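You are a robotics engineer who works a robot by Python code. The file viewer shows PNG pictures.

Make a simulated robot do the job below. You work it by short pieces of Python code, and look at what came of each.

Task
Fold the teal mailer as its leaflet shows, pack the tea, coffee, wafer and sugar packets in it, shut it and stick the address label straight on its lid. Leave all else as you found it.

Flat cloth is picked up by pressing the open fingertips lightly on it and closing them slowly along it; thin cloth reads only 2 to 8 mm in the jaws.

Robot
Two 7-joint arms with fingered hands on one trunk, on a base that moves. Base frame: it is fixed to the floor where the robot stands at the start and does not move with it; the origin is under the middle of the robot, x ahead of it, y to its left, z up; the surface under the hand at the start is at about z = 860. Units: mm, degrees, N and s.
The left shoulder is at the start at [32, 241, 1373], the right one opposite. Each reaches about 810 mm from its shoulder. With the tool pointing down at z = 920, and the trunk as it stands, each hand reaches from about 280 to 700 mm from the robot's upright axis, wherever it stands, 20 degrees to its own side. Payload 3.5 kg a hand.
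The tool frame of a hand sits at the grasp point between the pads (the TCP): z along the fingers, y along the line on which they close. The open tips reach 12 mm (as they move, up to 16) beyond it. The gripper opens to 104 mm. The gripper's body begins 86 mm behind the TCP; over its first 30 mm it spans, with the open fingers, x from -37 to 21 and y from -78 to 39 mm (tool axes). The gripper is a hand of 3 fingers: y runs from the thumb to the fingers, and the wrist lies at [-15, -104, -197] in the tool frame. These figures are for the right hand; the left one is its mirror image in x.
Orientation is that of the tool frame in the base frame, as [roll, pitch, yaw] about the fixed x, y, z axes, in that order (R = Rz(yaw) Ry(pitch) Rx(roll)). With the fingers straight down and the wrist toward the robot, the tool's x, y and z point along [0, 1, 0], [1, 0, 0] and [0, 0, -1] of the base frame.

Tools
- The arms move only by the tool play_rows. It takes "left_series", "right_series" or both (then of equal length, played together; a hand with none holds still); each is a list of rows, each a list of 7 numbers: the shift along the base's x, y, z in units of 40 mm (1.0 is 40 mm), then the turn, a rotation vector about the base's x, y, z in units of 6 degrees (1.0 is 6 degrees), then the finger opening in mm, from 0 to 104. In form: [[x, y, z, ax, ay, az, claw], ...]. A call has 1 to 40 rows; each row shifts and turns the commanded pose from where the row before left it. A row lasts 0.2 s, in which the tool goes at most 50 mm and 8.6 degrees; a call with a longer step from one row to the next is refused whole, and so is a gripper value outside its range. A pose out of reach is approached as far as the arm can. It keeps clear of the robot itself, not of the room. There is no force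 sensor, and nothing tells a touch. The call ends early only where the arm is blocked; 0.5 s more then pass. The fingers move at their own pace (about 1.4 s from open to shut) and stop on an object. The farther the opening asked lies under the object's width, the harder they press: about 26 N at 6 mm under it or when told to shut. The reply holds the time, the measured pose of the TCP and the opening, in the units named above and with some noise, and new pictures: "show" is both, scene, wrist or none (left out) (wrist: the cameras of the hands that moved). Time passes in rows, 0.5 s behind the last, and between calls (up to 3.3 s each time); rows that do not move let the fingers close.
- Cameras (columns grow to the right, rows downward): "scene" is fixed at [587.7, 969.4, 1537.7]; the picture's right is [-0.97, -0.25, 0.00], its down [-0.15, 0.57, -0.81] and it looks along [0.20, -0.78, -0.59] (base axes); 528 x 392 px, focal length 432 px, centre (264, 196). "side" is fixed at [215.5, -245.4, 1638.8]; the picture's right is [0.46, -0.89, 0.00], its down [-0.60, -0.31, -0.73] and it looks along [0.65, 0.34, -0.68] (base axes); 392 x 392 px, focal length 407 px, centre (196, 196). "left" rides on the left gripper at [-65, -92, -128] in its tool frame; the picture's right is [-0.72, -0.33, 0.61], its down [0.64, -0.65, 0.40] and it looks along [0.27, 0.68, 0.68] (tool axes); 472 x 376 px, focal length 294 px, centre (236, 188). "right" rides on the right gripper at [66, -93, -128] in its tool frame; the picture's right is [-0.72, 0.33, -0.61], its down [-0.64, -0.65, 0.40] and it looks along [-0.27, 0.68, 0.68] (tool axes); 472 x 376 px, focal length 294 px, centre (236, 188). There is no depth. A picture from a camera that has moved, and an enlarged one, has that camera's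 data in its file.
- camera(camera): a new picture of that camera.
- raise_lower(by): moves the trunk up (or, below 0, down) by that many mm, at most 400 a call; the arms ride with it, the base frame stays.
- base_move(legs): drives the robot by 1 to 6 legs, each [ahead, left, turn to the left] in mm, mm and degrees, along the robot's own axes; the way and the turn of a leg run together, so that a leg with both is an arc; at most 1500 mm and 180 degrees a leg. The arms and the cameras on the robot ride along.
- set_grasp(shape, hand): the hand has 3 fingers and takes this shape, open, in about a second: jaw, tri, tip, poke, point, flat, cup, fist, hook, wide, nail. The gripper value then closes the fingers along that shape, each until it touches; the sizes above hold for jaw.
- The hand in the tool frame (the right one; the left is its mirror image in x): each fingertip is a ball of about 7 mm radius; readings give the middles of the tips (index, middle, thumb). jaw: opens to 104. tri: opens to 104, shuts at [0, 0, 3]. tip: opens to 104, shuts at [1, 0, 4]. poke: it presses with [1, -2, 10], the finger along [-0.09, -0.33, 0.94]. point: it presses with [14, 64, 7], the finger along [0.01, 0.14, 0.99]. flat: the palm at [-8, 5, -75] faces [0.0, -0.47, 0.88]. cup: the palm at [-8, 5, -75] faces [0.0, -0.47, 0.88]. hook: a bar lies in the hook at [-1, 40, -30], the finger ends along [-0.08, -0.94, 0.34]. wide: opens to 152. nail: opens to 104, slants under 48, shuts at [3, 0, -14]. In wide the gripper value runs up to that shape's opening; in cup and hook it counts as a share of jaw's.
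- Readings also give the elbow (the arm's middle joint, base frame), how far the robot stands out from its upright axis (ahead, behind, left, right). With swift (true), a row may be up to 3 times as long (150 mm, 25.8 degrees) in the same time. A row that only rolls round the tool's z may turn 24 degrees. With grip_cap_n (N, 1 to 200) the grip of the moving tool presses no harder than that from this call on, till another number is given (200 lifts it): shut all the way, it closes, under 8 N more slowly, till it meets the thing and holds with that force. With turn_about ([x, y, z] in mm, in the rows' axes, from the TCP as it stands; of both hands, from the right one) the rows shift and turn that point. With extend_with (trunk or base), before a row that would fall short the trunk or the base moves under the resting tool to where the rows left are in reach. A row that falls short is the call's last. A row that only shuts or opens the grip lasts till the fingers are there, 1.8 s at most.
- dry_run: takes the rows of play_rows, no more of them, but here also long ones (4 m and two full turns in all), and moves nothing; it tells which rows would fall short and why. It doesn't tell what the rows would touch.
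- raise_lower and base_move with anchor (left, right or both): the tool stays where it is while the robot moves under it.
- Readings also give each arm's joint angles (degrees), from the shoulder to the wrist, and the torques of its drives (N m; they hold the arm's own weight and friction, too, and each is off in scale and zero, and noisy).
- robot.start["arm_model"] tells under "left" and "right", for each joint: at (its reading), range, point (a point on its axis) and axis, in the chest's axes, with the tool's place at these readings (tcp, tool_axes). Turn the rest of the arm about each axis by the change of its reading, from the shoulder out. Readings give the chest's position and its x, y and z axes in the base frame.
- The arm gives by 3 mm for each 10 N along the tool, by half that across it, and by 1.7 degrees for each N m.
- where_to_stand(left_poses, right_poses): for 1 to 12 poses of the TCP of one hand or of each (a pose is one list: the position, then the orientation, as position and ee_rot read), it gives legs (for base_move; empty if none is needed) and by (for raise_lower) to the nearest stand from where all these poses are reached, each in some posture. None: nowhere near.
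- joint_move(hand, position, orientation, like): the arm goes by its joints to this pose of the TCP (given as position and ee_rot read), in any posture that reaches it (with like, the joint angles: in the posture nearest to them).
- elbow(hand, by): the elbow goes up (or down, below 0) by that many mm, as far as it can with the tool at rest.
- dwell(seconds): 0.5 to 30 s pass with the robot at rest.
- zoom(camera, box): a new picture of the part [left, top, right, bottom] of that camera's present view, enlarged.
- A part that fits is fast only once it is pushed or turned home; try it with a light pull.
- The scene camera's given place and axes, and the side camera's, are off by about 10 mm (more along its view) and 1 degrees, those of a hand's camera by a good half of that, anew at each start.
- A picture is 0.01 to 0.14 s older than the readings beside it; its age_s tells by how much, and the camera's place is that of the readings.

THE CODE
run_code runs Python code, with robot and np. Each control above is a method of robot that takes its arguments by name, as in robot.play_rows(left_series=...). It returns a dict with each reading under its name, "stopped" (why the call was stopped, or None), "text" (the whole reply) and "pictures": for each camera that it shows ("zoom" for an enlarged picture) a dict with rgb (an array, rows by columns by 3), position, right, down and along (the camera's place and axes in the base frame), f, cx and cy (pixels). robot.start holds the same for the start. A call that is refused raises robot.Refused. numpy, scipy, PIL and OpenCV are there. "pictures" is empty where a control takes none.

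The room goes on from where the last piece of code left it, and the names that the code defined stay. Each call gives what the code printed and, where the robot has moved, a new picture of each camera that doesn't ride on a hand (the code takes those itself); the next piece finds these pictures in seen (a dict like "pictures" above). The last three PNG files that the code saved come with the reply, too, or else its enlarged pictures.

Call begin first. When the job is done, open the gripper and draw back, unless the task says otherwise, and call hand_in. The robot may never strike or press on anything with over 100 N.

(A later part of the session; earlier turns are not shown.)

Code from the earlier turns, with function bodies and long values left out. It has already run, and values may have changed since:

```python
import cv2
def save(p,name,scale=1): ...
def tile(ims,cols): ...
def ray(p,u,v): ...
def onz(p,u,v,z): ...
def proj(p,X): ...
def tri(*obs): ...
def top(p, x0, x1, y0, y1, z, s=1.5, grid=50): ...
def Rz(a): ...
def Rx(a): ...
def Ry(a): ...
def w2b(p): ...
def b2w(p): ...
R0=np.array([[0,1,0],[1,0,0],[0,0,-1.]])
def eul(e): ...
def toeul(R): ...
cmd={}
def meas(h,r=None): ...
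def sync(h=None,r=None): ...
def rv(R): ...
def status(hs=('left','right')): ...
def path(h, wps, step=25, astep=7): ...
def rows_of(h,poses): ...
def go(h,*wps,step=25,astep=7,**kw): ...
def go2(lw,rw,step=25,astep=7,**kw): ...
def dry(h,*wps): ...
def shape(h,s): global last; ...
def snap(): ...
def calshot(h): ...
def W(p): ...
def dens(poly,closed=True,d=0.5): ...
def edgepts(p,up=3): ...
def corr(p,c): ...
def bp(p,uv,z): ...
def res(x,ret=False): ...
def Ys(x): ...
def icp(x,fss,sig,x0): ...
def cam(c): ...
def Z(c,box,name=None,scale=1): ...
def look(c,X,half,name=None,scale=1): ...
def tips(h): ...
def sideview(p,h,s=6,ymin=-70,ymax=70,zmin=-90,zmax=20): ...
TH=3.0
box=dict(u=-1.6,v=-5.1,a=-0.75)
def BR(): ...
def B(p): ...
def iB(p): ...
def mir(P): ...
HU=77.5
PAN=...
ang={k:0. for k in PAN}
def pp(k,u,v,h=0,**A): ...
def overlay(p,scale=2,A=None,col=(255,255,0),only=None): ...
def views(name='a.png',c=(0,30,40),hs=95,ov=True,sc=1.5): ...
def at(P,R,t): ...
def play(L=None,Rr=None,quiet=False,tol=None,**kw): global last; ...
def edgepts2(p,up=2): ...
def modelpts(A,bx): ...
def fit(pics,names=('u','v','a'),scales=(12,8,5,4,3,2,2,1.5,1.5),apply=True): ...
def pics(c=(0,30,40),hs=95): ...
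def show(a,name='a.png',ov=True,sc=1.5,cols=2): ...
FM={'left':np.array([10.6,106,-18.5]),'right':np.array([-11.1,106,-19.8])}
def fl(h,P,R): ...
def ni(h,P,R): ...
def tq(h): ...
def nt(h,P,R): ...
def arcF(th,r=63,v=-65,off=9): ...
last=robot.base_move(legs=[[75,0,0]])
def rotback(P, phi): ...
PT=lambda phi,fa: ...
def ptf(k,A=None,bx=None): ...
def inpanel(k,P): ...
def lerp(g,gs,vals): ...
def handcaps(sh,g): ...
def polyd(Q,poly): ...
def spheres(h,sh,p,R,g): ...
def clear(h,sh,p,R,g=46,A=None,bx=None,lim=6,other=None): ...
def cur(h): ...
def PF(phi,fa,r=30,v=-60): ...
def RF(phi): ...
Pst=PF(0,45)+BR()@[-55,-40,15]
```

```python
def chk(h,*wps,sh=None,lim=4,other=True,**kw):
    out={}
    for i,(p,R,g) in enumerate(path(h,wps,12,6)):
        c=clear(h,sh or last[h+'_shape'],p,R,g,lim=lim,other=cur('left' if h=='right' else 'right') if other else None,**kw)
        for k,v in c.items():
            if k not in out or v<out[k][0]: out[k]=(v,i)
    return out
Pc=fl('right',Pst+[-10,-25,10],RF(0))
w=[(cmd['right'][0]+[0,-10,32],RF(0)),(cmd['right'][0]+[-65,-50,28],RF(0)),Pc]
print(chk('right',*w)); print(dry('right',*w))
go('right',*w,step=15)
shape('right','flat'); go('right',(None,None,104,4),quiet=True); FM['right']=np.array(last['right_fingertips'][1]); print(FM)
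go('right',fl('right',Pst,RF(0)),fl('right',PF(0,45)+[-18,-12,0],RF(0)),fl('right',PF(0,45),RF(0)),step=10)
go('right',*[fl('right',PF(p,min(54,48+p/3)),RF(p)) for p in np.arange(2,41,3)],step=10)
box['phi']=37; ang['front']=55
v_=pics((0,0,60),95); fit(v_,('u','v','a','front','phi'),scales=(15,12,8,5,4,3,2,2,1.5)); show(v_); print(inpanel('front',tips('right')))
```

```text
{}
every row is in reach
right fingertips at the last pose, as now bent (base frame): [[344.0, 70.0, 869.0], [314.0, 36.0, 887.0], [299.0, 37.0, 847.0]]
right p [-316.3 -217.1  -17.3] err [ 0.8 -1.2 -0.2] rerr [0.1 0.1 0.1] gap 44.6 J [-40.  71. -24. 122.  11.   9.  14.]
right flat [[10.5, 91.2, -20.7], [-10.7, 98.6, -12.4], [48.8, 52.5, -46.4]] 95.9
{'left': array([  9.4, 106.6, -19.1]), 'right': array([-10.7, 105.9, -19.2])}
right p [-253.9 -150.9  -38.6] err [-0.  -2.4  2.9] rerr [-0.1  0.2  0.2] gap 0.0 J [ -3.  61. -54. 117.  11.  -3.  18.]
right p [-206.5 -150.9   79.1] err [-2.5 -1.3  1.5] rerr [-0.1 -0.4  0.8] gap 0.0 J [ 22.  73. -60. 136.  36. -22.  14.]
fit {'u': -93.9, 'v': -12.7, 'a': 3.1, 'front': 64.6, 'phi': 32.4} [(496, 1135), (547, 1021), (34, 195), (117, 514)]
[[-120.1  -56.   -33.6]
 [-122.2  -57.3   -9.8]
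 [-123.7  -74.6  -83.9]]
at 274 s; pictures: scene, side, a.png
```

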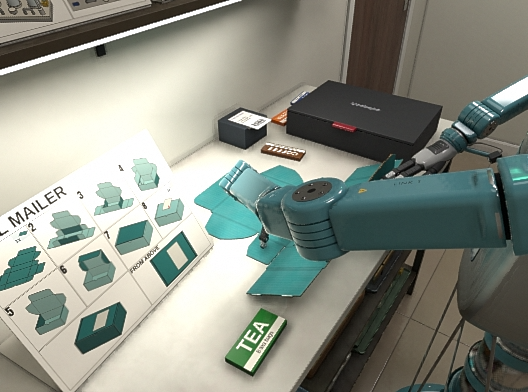

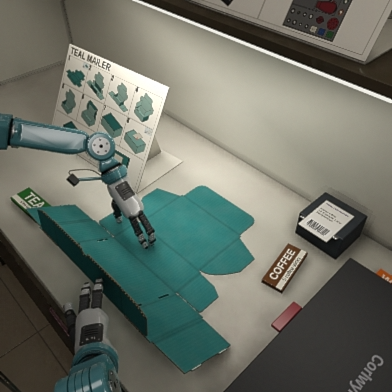

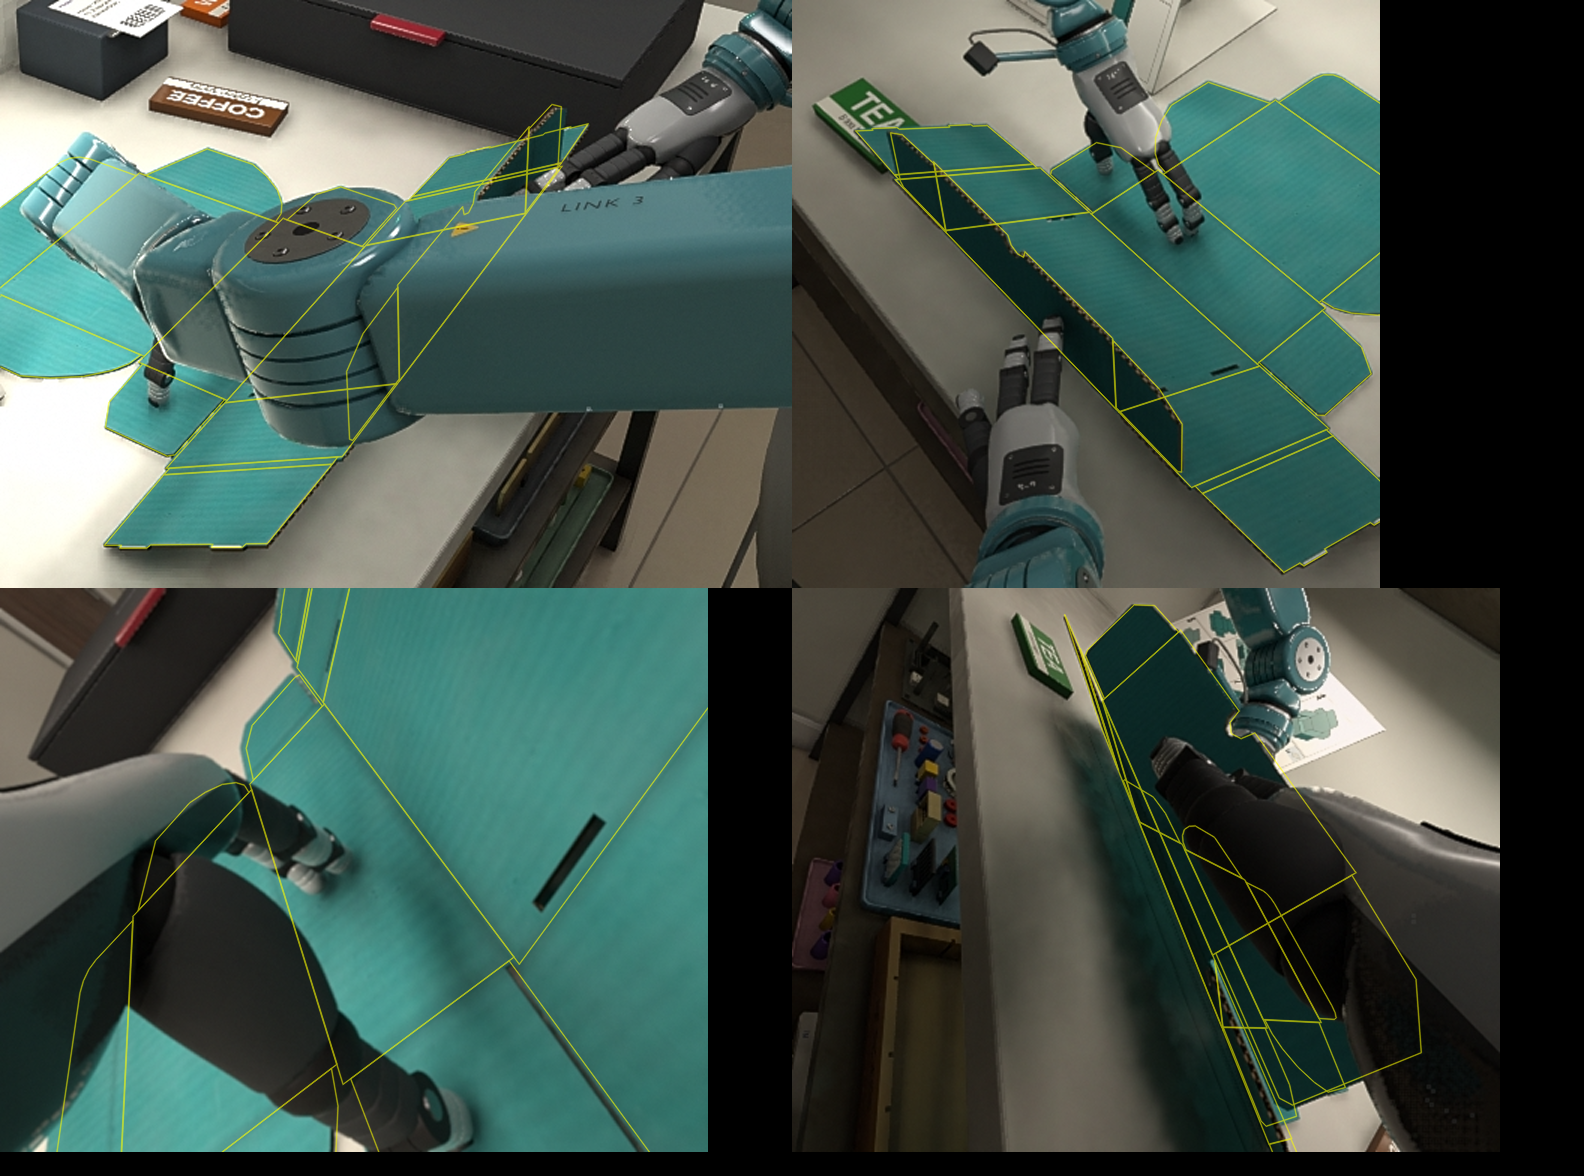

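```python
P0=cmd['right'][0]+cmd['right'][1]@FM['right']
o=B([HU,iB(P0)[1],1.5])
def PP(d): 
    P=rotback(P0,d); return o+(P-o)*(1-0.02*d/30)
Rn=RF(45)
print(dry('right',*[fl('right',PP(d),Rn) for d in (10,20,30)]))
go('right',*[fl('right',PP(d),Rn) for d in np.arange(2,23,2.5)],step=10)
box['phi']=53
v_=pics((20,0,90),100); fit(v_,('u','v','a','front','phi'),scales=(15,12,8,5,4,3,2,2,1.5)); show(v_); print(inpanel('front',tips('right')),clear(*cur('left'),lim=50))
```

```text
every row is in reach
right fingertips at the last pose, as now bent (base frame): [[595.0, 109.0, 1036.0], [617.0, 97.0, 1035.0], [542.0, 107.0, 1047.0]]
right p [-148.3 -148.3  119.4] err [-1.9 -1.1  3.1] rerr [-0.  -0.2  0.4] gap 0.0 J [ 38.  70. -61. 132.  58. -30.   3.]
fit {'u': -93.3, 'v': -13.4, 'a': 3.3, 'front': 65.4, 'phi': 52.2} [(509, 1334), (496, 1139), (84, 175), (156, 437)]
[[-115.9  -55.5  -26.5]
 [-126.4  -59.2   -4.5]
 [-102.2  -73.6  -75.2]] {'middletip/floor': 42, 'thumbtip/floor': 45, 'index/floor': 26, 'indextip/floor': 25, 'middle/floor': 43, 'thumb/floor': 49, 'middletip/back': -6, 'thumbtip/back': 28, 'index/back': 5, 'indextip/back': -6, 'middle/back': 5, 'thumb/back': 35, 'middletip/lid': 21, 'index/lid': 39, 'indextip/lid': 38, 'middle/lid': 23, 'cam/feL': 28, 'thumb/beL': 14, 'thumbtip/beL': -5, 'thumb/sideL': 37, 'cam/sideL': 44, 'thumbtip/sideL': 32, 'cam/spineL': 44, 'cam/inL': 45, 'thumb/wingL': 49, 'thumbtip/wingL': 45, 'middletip/table': -4, 'thumbtip/table': -2, 'index/table': 8, 'indextip/table': -4, 'middle/table': 8, 'thumb/table': 17}
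at 282 s; pictures: scene, side, a.png
```

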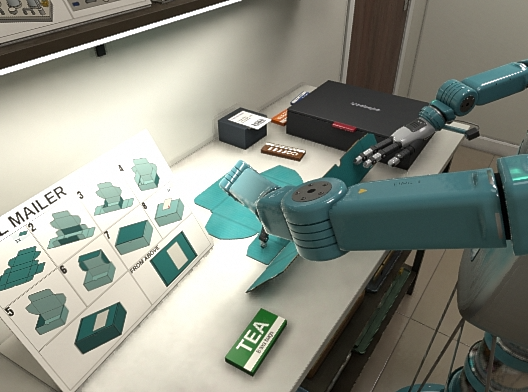

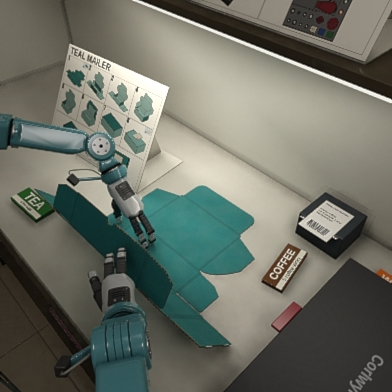

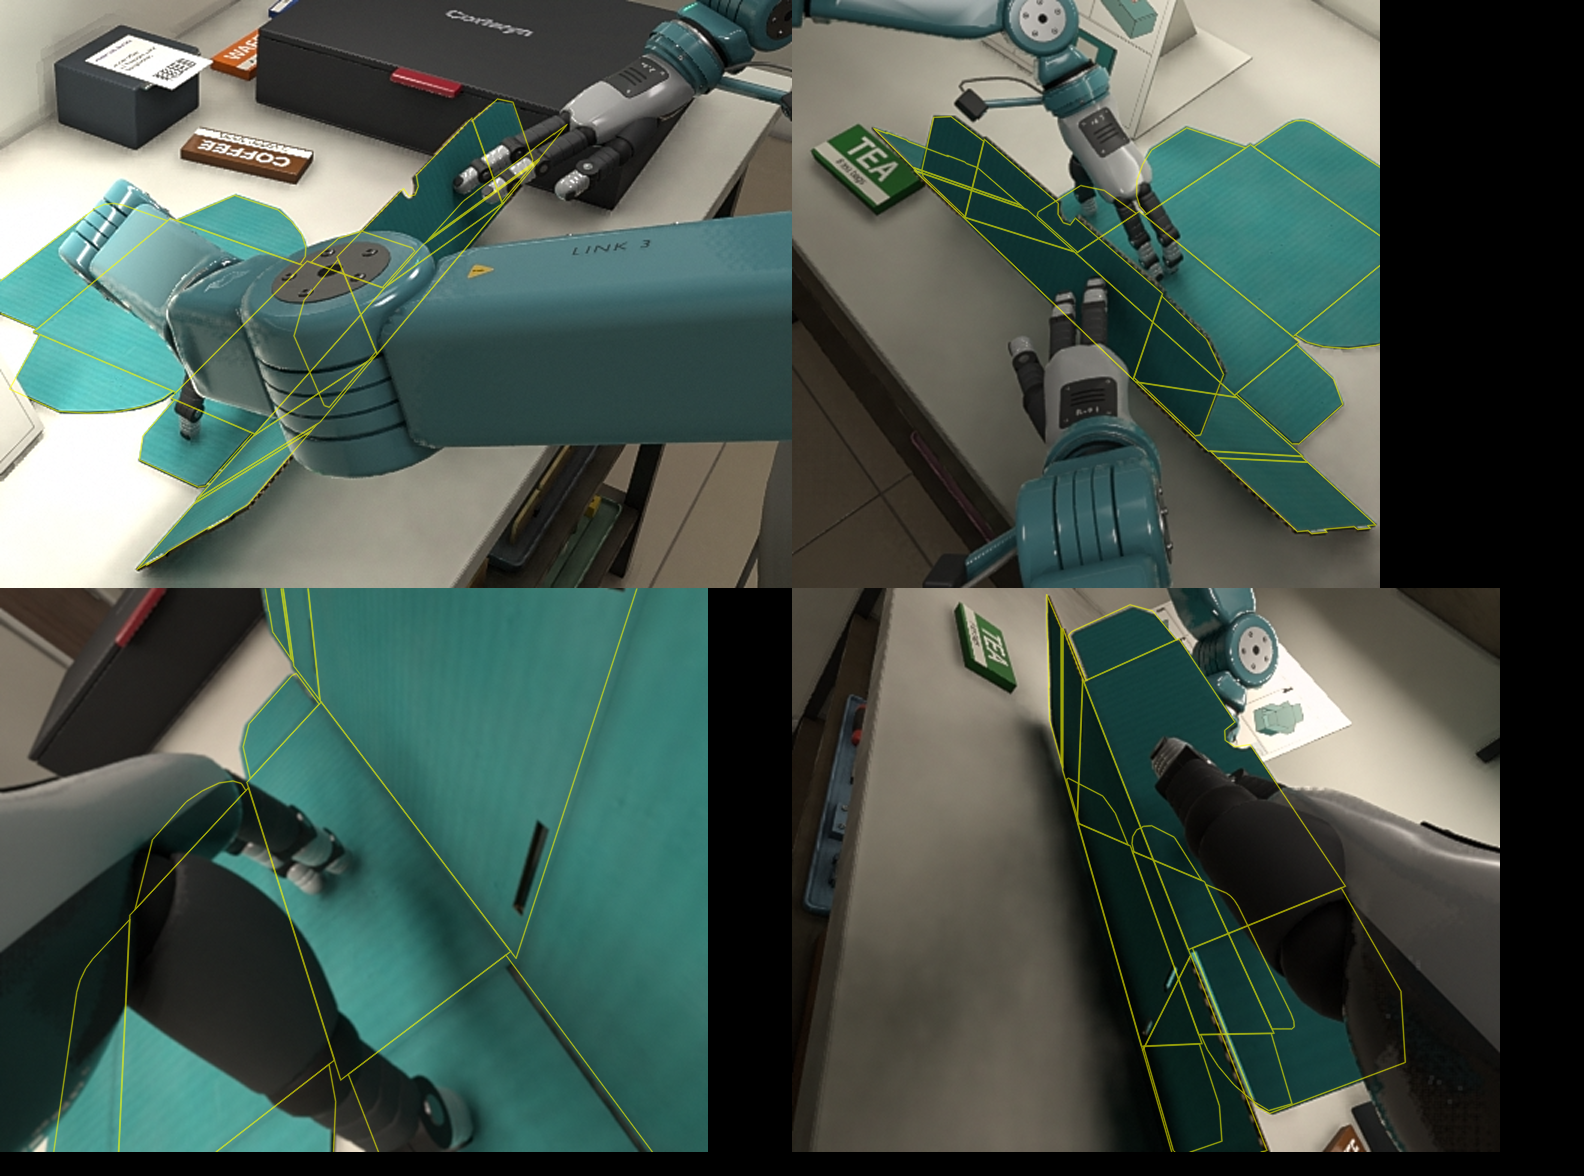

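```python
go('right',*[fl('right',PP(d),Rn) for d in (24,26,28,30)],step=10)
last=robot.dwell(seconds=3)
s1=look('side',B((20,0,90)),110)
go('right',*[fl('right',PP(d),Rn) for d in np.arange(26,-13,-4)],step=10)
Pn=cmd['right'][0]+cmd['right'][1]@FM['right']
go('right',fl('right',Pn+[-30,-20,-5],Rn),fl('right',Pn+[-50,-45,-5],Rn),step=10)
box['phi']=20; ang['front']=45
v_=pics((20,0,60),100); fit(v_,('u','v','a','front','phi'),scales=(20,15,12,8,5,4,3,2,2,1.5)); show(v_+[s1],cols=3,sc=1.2)
```

```text
right p [-124.5 -147.3  125. ] err [-1.8 -1.6  0.7] rerr [ 0.2 -0.4  0.3] gap 0.0 J [ 42.  67. -61. 128.  64. -31.  -1.]
right p [-226.9 -154.6   55.3] err [-2.  -3.1  0.7] rerr [-0.1 -0.1  0.1] gap 0.0 J [ 14.  72. -58. 136.  27. -21.  18.]
right p [-277.6 -199.6   50.9] err [-2.8 -3.1  1.3] rerr [-0.   0.   0.2] gap 0.0 J [-22.  84. -32. 138.  -5.  -8.  45.]
fit {'u': -93.6, 'v': -13.0, 'a': 3.3, 'front': 3.8, 'phi': 34.4} [(476, 1171), (347, 978), (82, 183), (8, 306)]
at 299 s; pictures: scene, side, a.png
```

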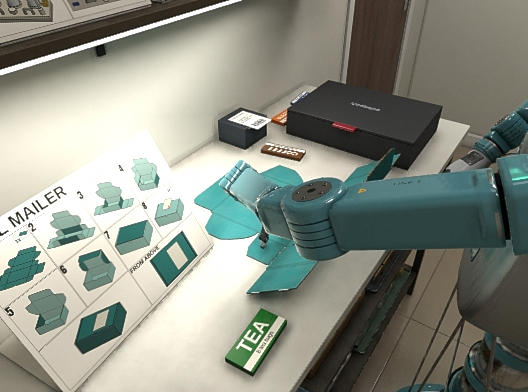

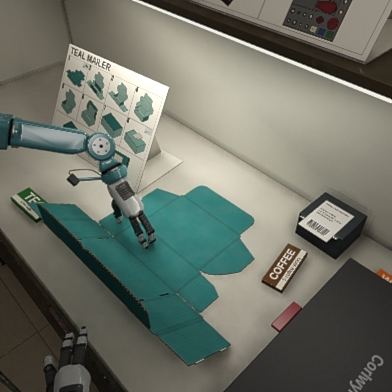

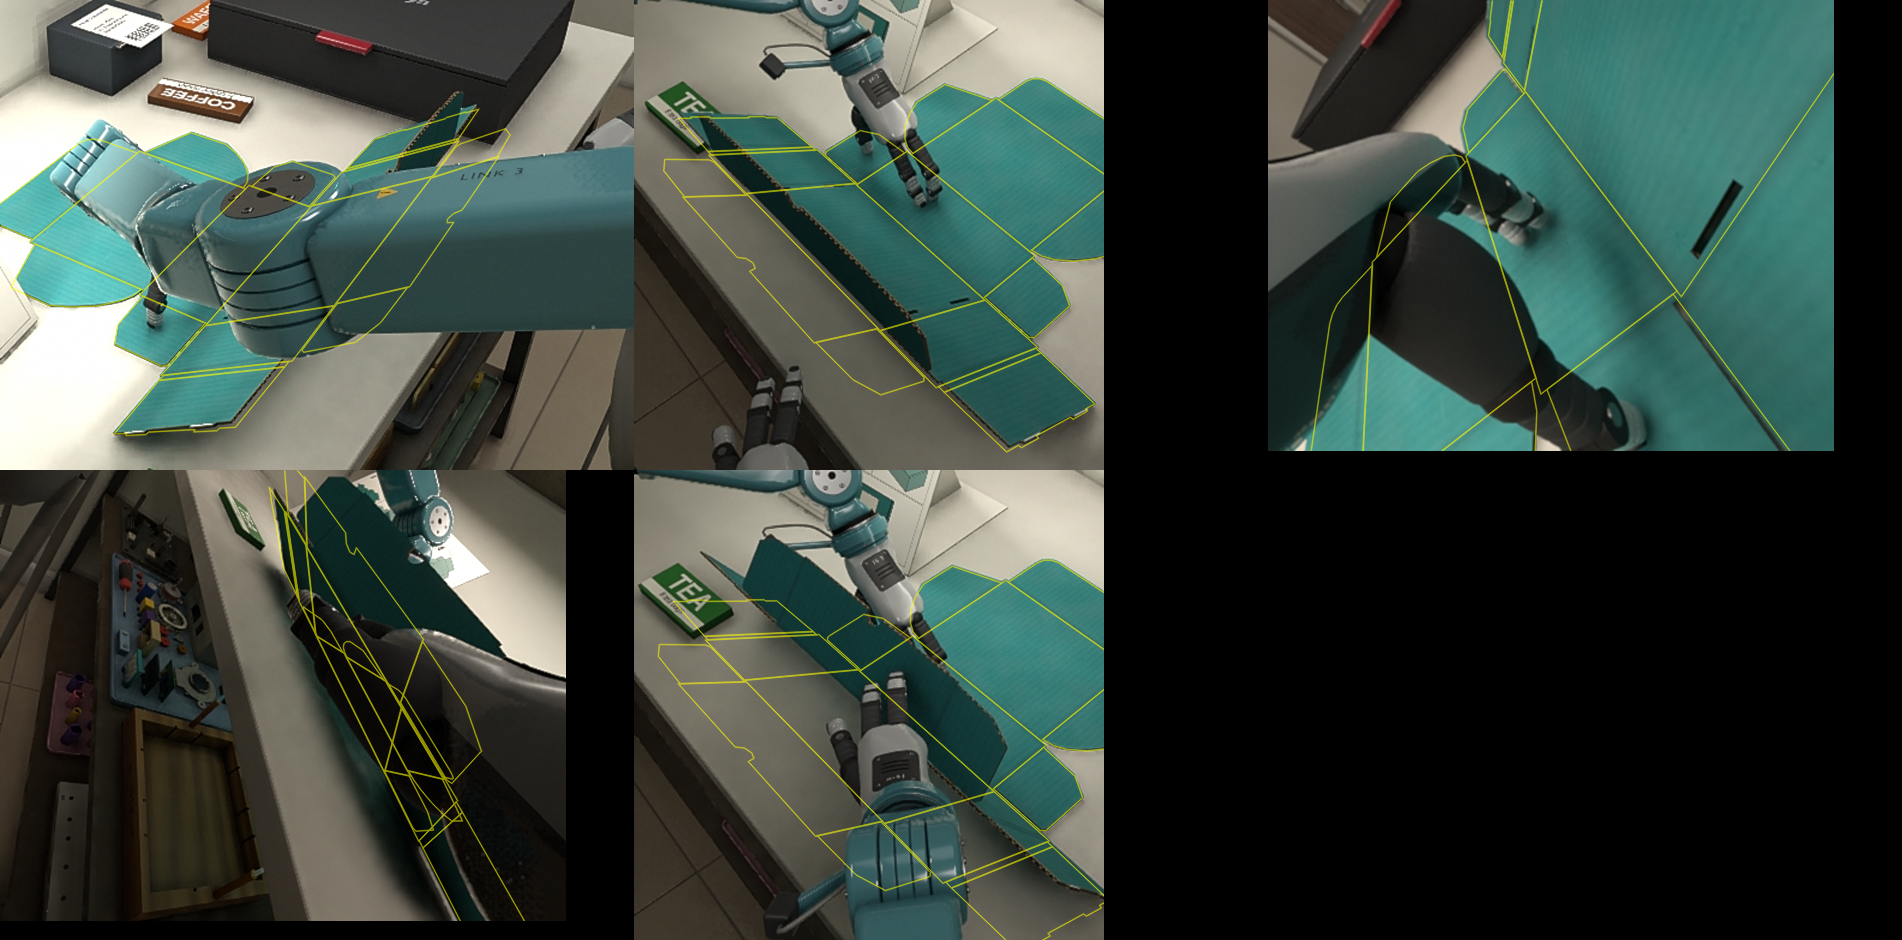

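```python
ang['front']=46; box['phi']=34
fit(v_,('phi','front'),scales=(5,4,3,2,2,1.5))
RL=BR()@Rz(-90)@R0
w=[(cmd['left'][0]+[0,0,20],),(B([118,110,120]),RL),(B([40,186,150]),RL)]
print(chk('left',*w)); print(dry('left',*w))
go('left',*w,step=15)
shape('left','wide'); go('left',(None,None,152,4),quiet=True); print(last['left_fingertips'])
v_=pics((20,0,60),100); fit(v_,('u','v','a','front','phi'),scales=(8,5,4,3,2,2,1.5)); show(v_)
```

```text
fit {'phi': 36.9, 'front': 38.7} [(534, 1171), (424, 978), (87, 183), (68, 306)]
{'middletip/back': (4, 0), 'indextip/back': (4, 0)}
every row is in reach
left fingertips at the last pose, as now bent (base frame): [[685.0, 273.0, 1007.0], [700.0, 266.0, 1006.0], [725.0, 378.0, 1009.0]]
left p [-63.1 174.5 150.2] err [ 1.2 -0.5  0.2] rerr [-0.2 -0.2 -0.2] gap 102.8 J [ 84.  50. -91.  96. 112. -56. -52.]
left wide [[-6.0, 82.7, -14.3], [11.0, 82.5, -11.6], [0.2, -83.1, -13.9]] 149.4
[[-6.0, 82.7, -14.3], [11.3, 82.8, -12.4], [0.9, -84.1, -15.9]]
fit {'u': -93.4, 'v': -12.5, 'a': 3.2, 'front': 49.7, 'phi': 36.7} [(480, 1367), (475, 830), (265, 521), (43, 131)]
at 307 s; pictures: scene, side, a.png
```

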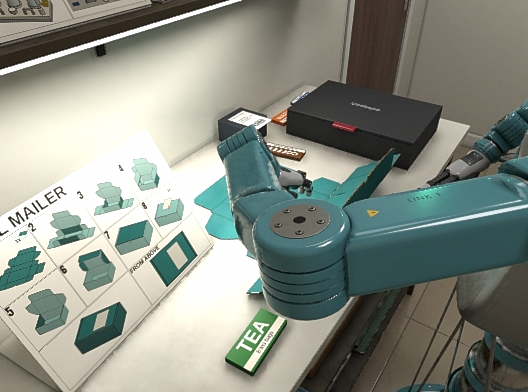

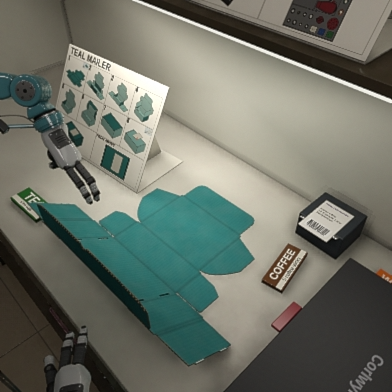

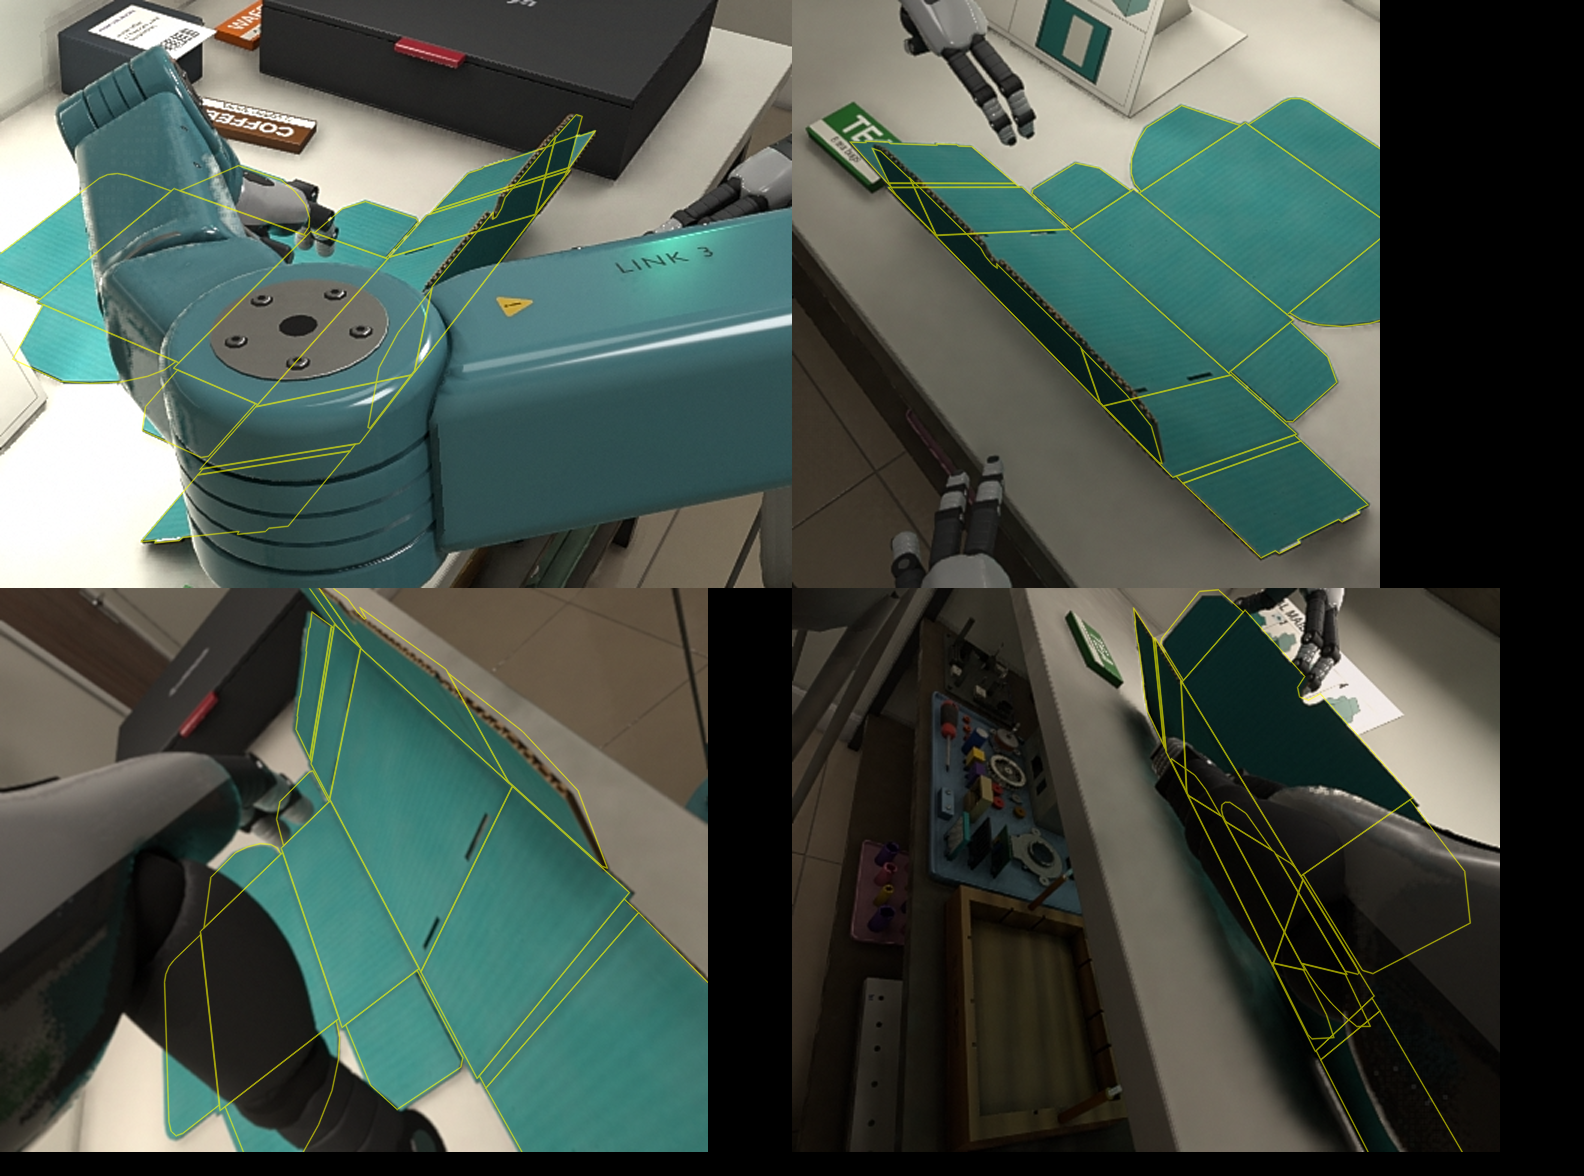

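```python
_hc=handcaps
def handcaps(sh,g):
    if sh!='wide': return _hc(sh,g)
    S,N=_hc('jaw',104); keep=np.isin(N,['body','flange','wrist','cam']); S=list(S[keep]); N=list(N[keep])
    for n,P,rs in (('middle',[(-11,30,-72),(-11,70,-52),(-11,81,-28),(-11,82.7,-12.5)],(8.5,8.5,8,7)),('index',[(8,27,-72),(7,66,-50),(6,80,-29),(6,82.7,-14)],(8.5,8.5,8,7)),('thumb',[(5,-32,-88),(1,-60,-60),(0,-77,-34),(0,-84,-16)],(16,11,9,7))):
        for i in range(3):
            for t in np.linspace(0,1,8): S.append([*(np.array(P[i])*(1-t)+np.array(P[i+1])*t),rs[i]*(1-t)+rs[i+1]*t]); N.append(n+('tip' if i==2 else ''))
    return np.array(S),np.array(N)
def floorpt(u,v,h,phi):
    R,t=ptf('floor',None,{**box,'phi':phi}); return R@np.array([u,v,TH/2+h])+t
WT=np.array([0,0,-13.5])
RL=BR()@Rz(-90)@R0
w=[(at(floorpt(-15,186,30,37),RL,WT),RL)]; print(chk('left',*w))
go('left',*w,step=15)
go('left',*[(at(floorpt(-15,186,10,p),RL,WT),RL) for p in (37,32,27,22,17,12,7,3,0)],step=8)
go('left',(at(floorpt(-15,186,1,0),RL,WT),RL),step=4); print(iB(tips('left')),tq('left'))
box['phi']=0; ang['back']=32; ang['lid']=-2
v_=pics((50,0,50),105); fit(v_,('u','v','a','front','back','lid'),scales=(15,12,8,5,4,3,2,2,1.5)); show(v_)
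```

```text
{}
left p [-81.5 173.8  69.5] err [ 0.6 -0.6  1.9] rerr [-0.1 -0.1 -0.1] gap 151.2 J [ 76.  50. -95.  96. 108. -47. -56.]
left p [-116.8  172.4   -0.1] err [ 2.  -0.   1.9] rerr [-0.2 -0.1 -0.1] gap 151.2 J [ 68.  49. -98.  95. 104. -38. -59.]
left p [-115.5  173.4   -5.6] err [3.3 1.  5.4] rerr [-0.7 -0.5  0.2] gap 151.6 J [ 67.  49. -98.  94. 104. -38. -60.]
[[-17.5 104.3   9.7]
 [ -1.6 102.4  10.9]
 [-12.8 270.7   9.3]] [ 6.3  3.1  2.3  0.4 -0.2  0.4  0. ]
fit {'u': -94.7, 'v': -12.5, 'a': 3.1, 'front': 53.0, 'back': 34.0, 'lid': -1.0} [(588, 1210), (674, 1221), (195, 560), (178, 627)]
at 314 s; pictures: scene, side, a.png
```

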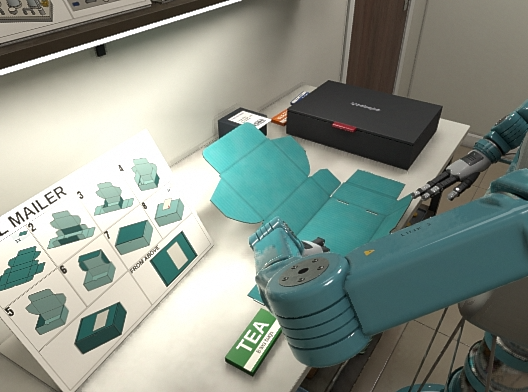

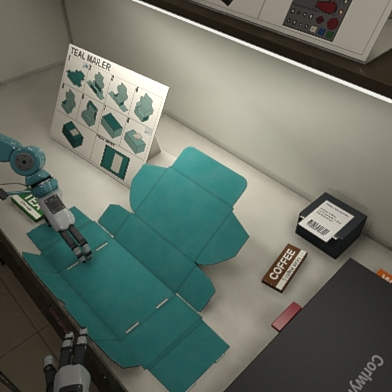

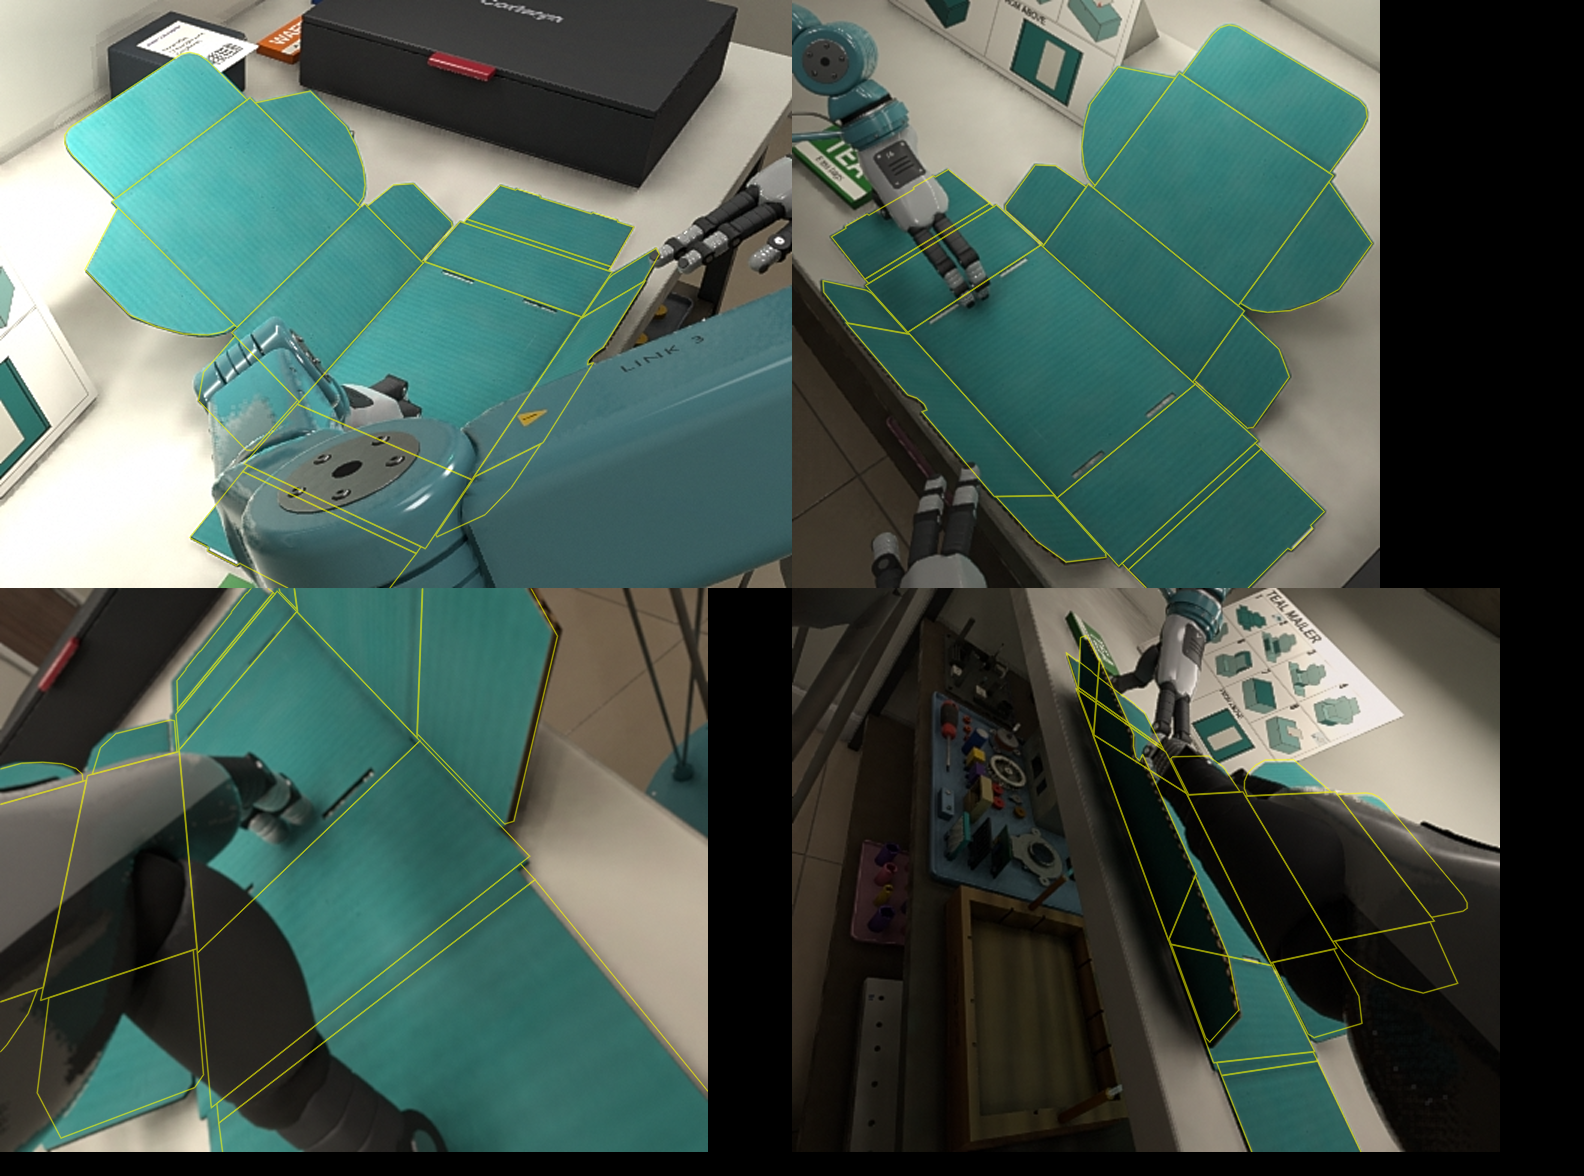

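```python
FK=np.array([-2.5,21,4.])
RK=BR()@Rz(-8)@R0
def PK(b,l=0,w=0,r=273,h=-9.5): return pp('wingR',r,-138,h,back=b,lid=l,wingR=w)
def fk(P,R=None): R=RK if R is None else R; return (at(P,R,FK),R,28)
for b,l,w in ((34,-1,0),(45,8,4),(60,10,5),(90,12,5),(116,14,5)):
    print(b,PK(b,l,w),clear('right','jaw',*fk(PK(b,l,w)),A={'back':b,'lid':l,'wingR':w},other=cur('left')),{k:v for k,v in clear(*cur('left'),A={'back':b,'lid':l},lim=25).items() if 'tip' not in k and ('wing' in k or 'lid' in k or 'tuck' in k or 'be' in k)})
Pa=PK(34,-1,0,r=305,h=-12)
print(clear('right','jaw',*fk(Pa),lim=15))
w=[(cmd['right'][0]+[20,-20,60],),([-120,-220,130],Rz(20)@R0)]
print(chk('right',*w)); print(dry('right',*w,fk(Pa+[0,0,50]),fk(Pa),fk(PK(34)),fk(PK(60,10)),fk(PK(90,10)),fk(PK(116,14))))
```

```text
34 [ 158.4 -136.8  101.2] {'middletip/wingR': 0, 'thumbtip/wingR': 5, 'index/wingR': 2, 'indextip/wingR': 2, 'middle/wingR': 3} {}
45 [ 121.9 -139.4  146. ] {'middletip/wingR': 1, 'indextip/wingR': 1} {}
60 [  75.9 -142.   177.1] {'middletip/wingR': 1, 'indextip/wingR': 1} {}
90 [ -27.2 -147.7  195.9] {'middletip/wingR': 1, 'indextip/wingR': 1} {}
116 [-113.8 -152.4  166.1] {'middletip/wingR': 1, 'indextip/wingR': 1} {'body/wingL': 13}
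{'middletip/wingR': 13, 'indextip/wingR': 11, 'thumbtip/wingR': 3}
{}
right hand would fall short: row 7, 8, 9, 10, 11, 12, 13 (row 7: joint 1, 2 at its end (1 is at the shoulder); short by 48.0 mm and 4.0 degrees; another posture of the arm reaches the last pose; with extend_with the robot looks for a place from which the rows are in reach)
right fingertips at the last pose, as now bent (base frame): [[615.0, 18.0, 1057.0], [611.0, -5.0, 1048.0], [593.0, 62.0, 1080.0]]
at 314 s; pictures: scene, side
```

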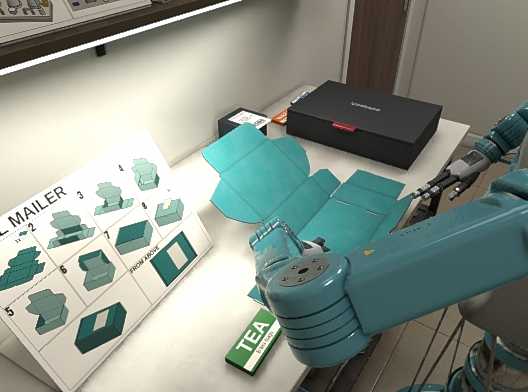

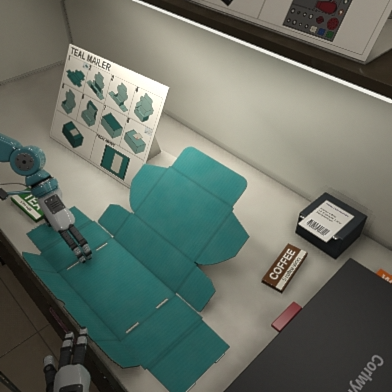

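```python
print(dry('right',*w))
go('right',(cmd['right'][0]+[25,-10,40],),([-160,-220,110],Rz(35)@Ry(-8)@R0),([-80,-220,140],Rz(10)@R0),step=20); print(b2w(last['right_elbow']))
shape('right','jaw'); go('right',(None,None,28,1),(None,None,28,2)); print(last['right_fingertips'])
print(dry('right',fk(Pa+[0,0,50]),fk(Pa),fk(PK(34)),fk(PK(60,10)),fk(PK(90,10)),fk(PK(116,14))))
```

```text
every row is in reach
right fingertips at the last pose, as now bent (base frame): [[605.0, -13.0, 1015.0], [611.0, -35.0, 1006.0], [567.0, 19.0, 1038.0]]
right p [ -79.5 -219.6  141.8] err [0.5 0.4 1.8] rerr [ 0.1  0.  -0. ] gap 0.0 J [ 29.  48. -31. 130.  35. -86.  41.]
[-348.1 -451.8  243.8]
right jaw [[5.9, 60.1, 2.5], [-10.9, 60.0, 3.5], [9.4, -50.3, 3.8]] 99.1
right p [ -79.8 -219.7  141.6] err [0.2 0.3 1.6] rerr [0.2 0.  0.1] gap 28.6 J [ 29.  48. -31. 130.  35. -86.  41.]
[[6.0, 20.2, 4.1], [-10.8, 21.8, 4.1], [0.1, -22.1, 3.2]]
every row is in reach
right fingertips at the last pose, as now bent (base frame): [[546.0, 47.0, 1029.0], [538.0, 32.0, 1029.0], [505.0, 61.0, 1030.0]]
at 320 s; pictures: scene, side
```

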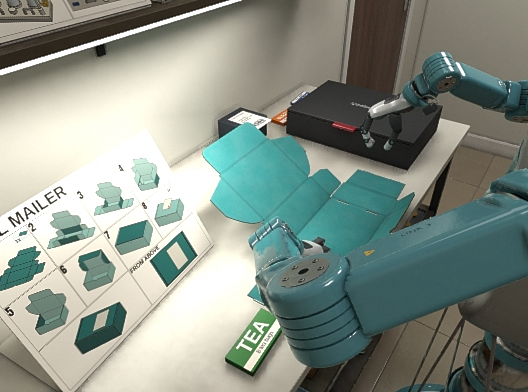

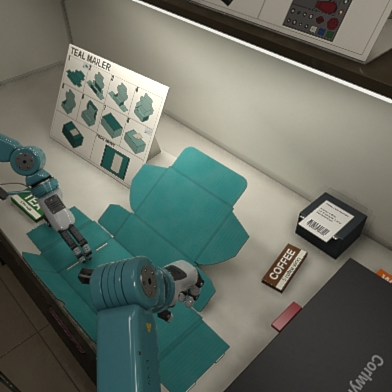

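```python
w=[fk(Pa+[-90,-20,55]),fk(Pa+[0,0,45]),fk(Pa)]
print(chk('right',*w)); go('right',*w,step=20)
a=[look('right',tips('right')[0],90),look('side',tips('right')[0],40)]
go('right',fk(PK(34,-1,0,h=-11)),step=6); print(inpanel('wingR',tips('right')))
a+=[look('right',tips('right')[0],90),look('scene',tips('right')[0],40)]
show(a)
```

```text
{'thumbtip/wingR': (3, 26)}
right p [ 164.4 -132.9  121.1] err [-1.4 -1.9  0.6] rerr [-0.2  0.1  0.4] gap 28.8 J [ 64.   7. -42.  53.  19. -69.  35.]
right p [ 139.5 -134.7  105.2] err [ 1.  -2.3  1.3] rerr [0.  0.1 0.2] gap 29.0 J [ 58.  11. -42.  63.  17. -72.  38.]
[[ 275.7 -131.8  -11.6]
 [ 274.1 -148.6  -10.3]
 [ 239.4 -131.8   13.4]]
at 326 s; pictures: scene, side, a.png
```

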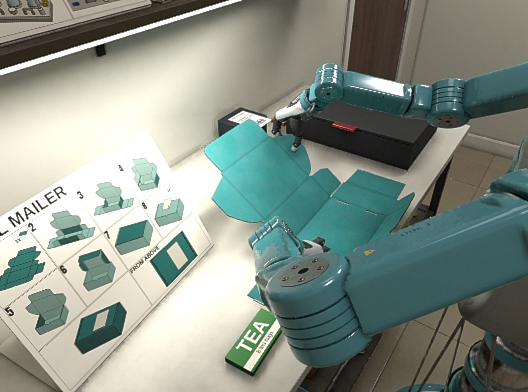

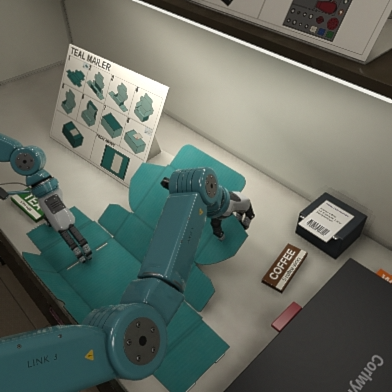

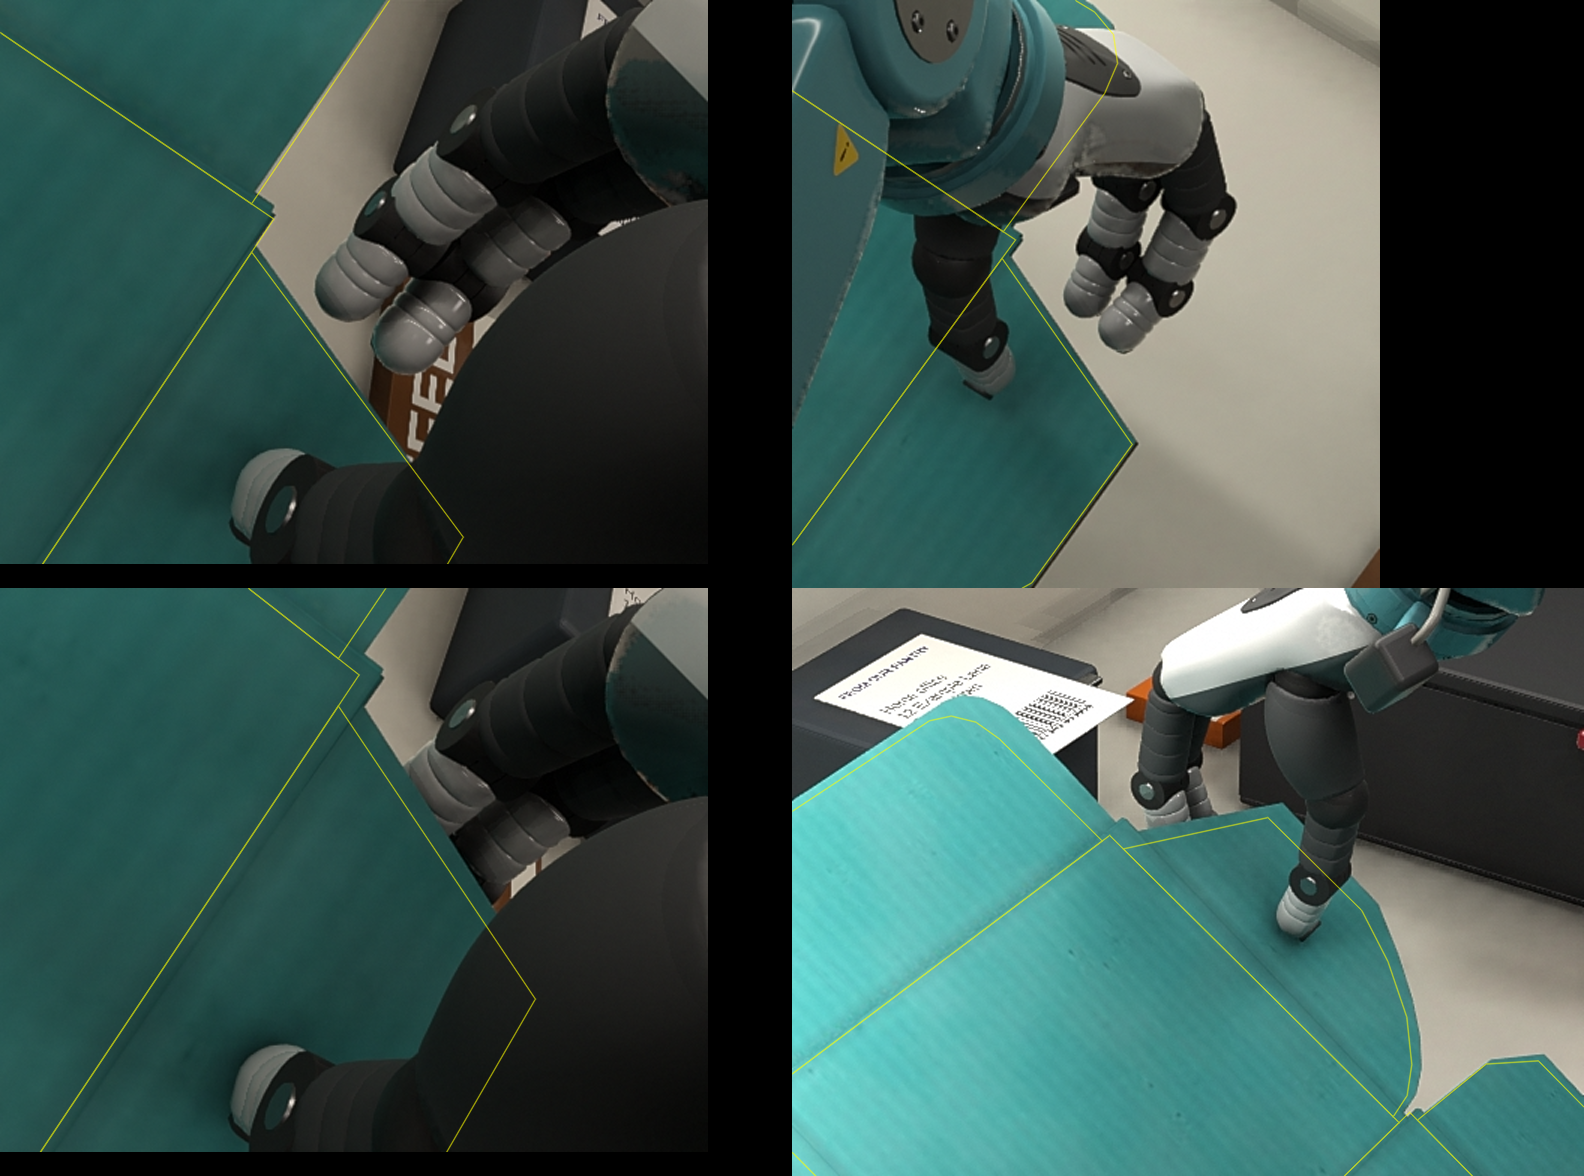

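```python
go('right',*[fk(PK(b,np.interp(b,[34,46],[0,10]),np.interp(b,[34,46],[0,4]))) for b in np.arange(36,81,3)],step=14); print(tq('right'),tq('left'))
ang.update(back=78,lid=12,wingR=4)
v_=pics((30,0,100),125); fit(v_,('u','v','a','back','lid','wingR','tuck'),scales=(15,12,8,5,4,3,2,2,1.5)); show(v_); print(inpanel('wingR',tips('right')))
```

```text
right p [  -4.7 -143.3  200.1] err [-2.1 -2.5  1.2] rerr [-0.1  0.   0.4] gap 28.8 J [  50.   24.  -40.  113.   22. -106.   50.]
[15.3 -0.   2.9  3.4 -0.2  0.3  0.1] [ 6.9  4.   1.9 -0.2 -0.5  0.3  0.2]
fit {'u': -95.0, 'v': -10.9, 'a': 3.0, 'back': 80.9, 'lid': 6.8, 'wingR': 2.0, 'tuck': -2.5} [(403, 1356), (328, 987), (259, 498), (323, 348)]
[[ 273.7 -132.8  -10.7]
 [ 274.2 -150.5  -10. ]
 [ 272.7 -135.2   32.4]]
at 330 s; pictures: scene, side, a.png
```

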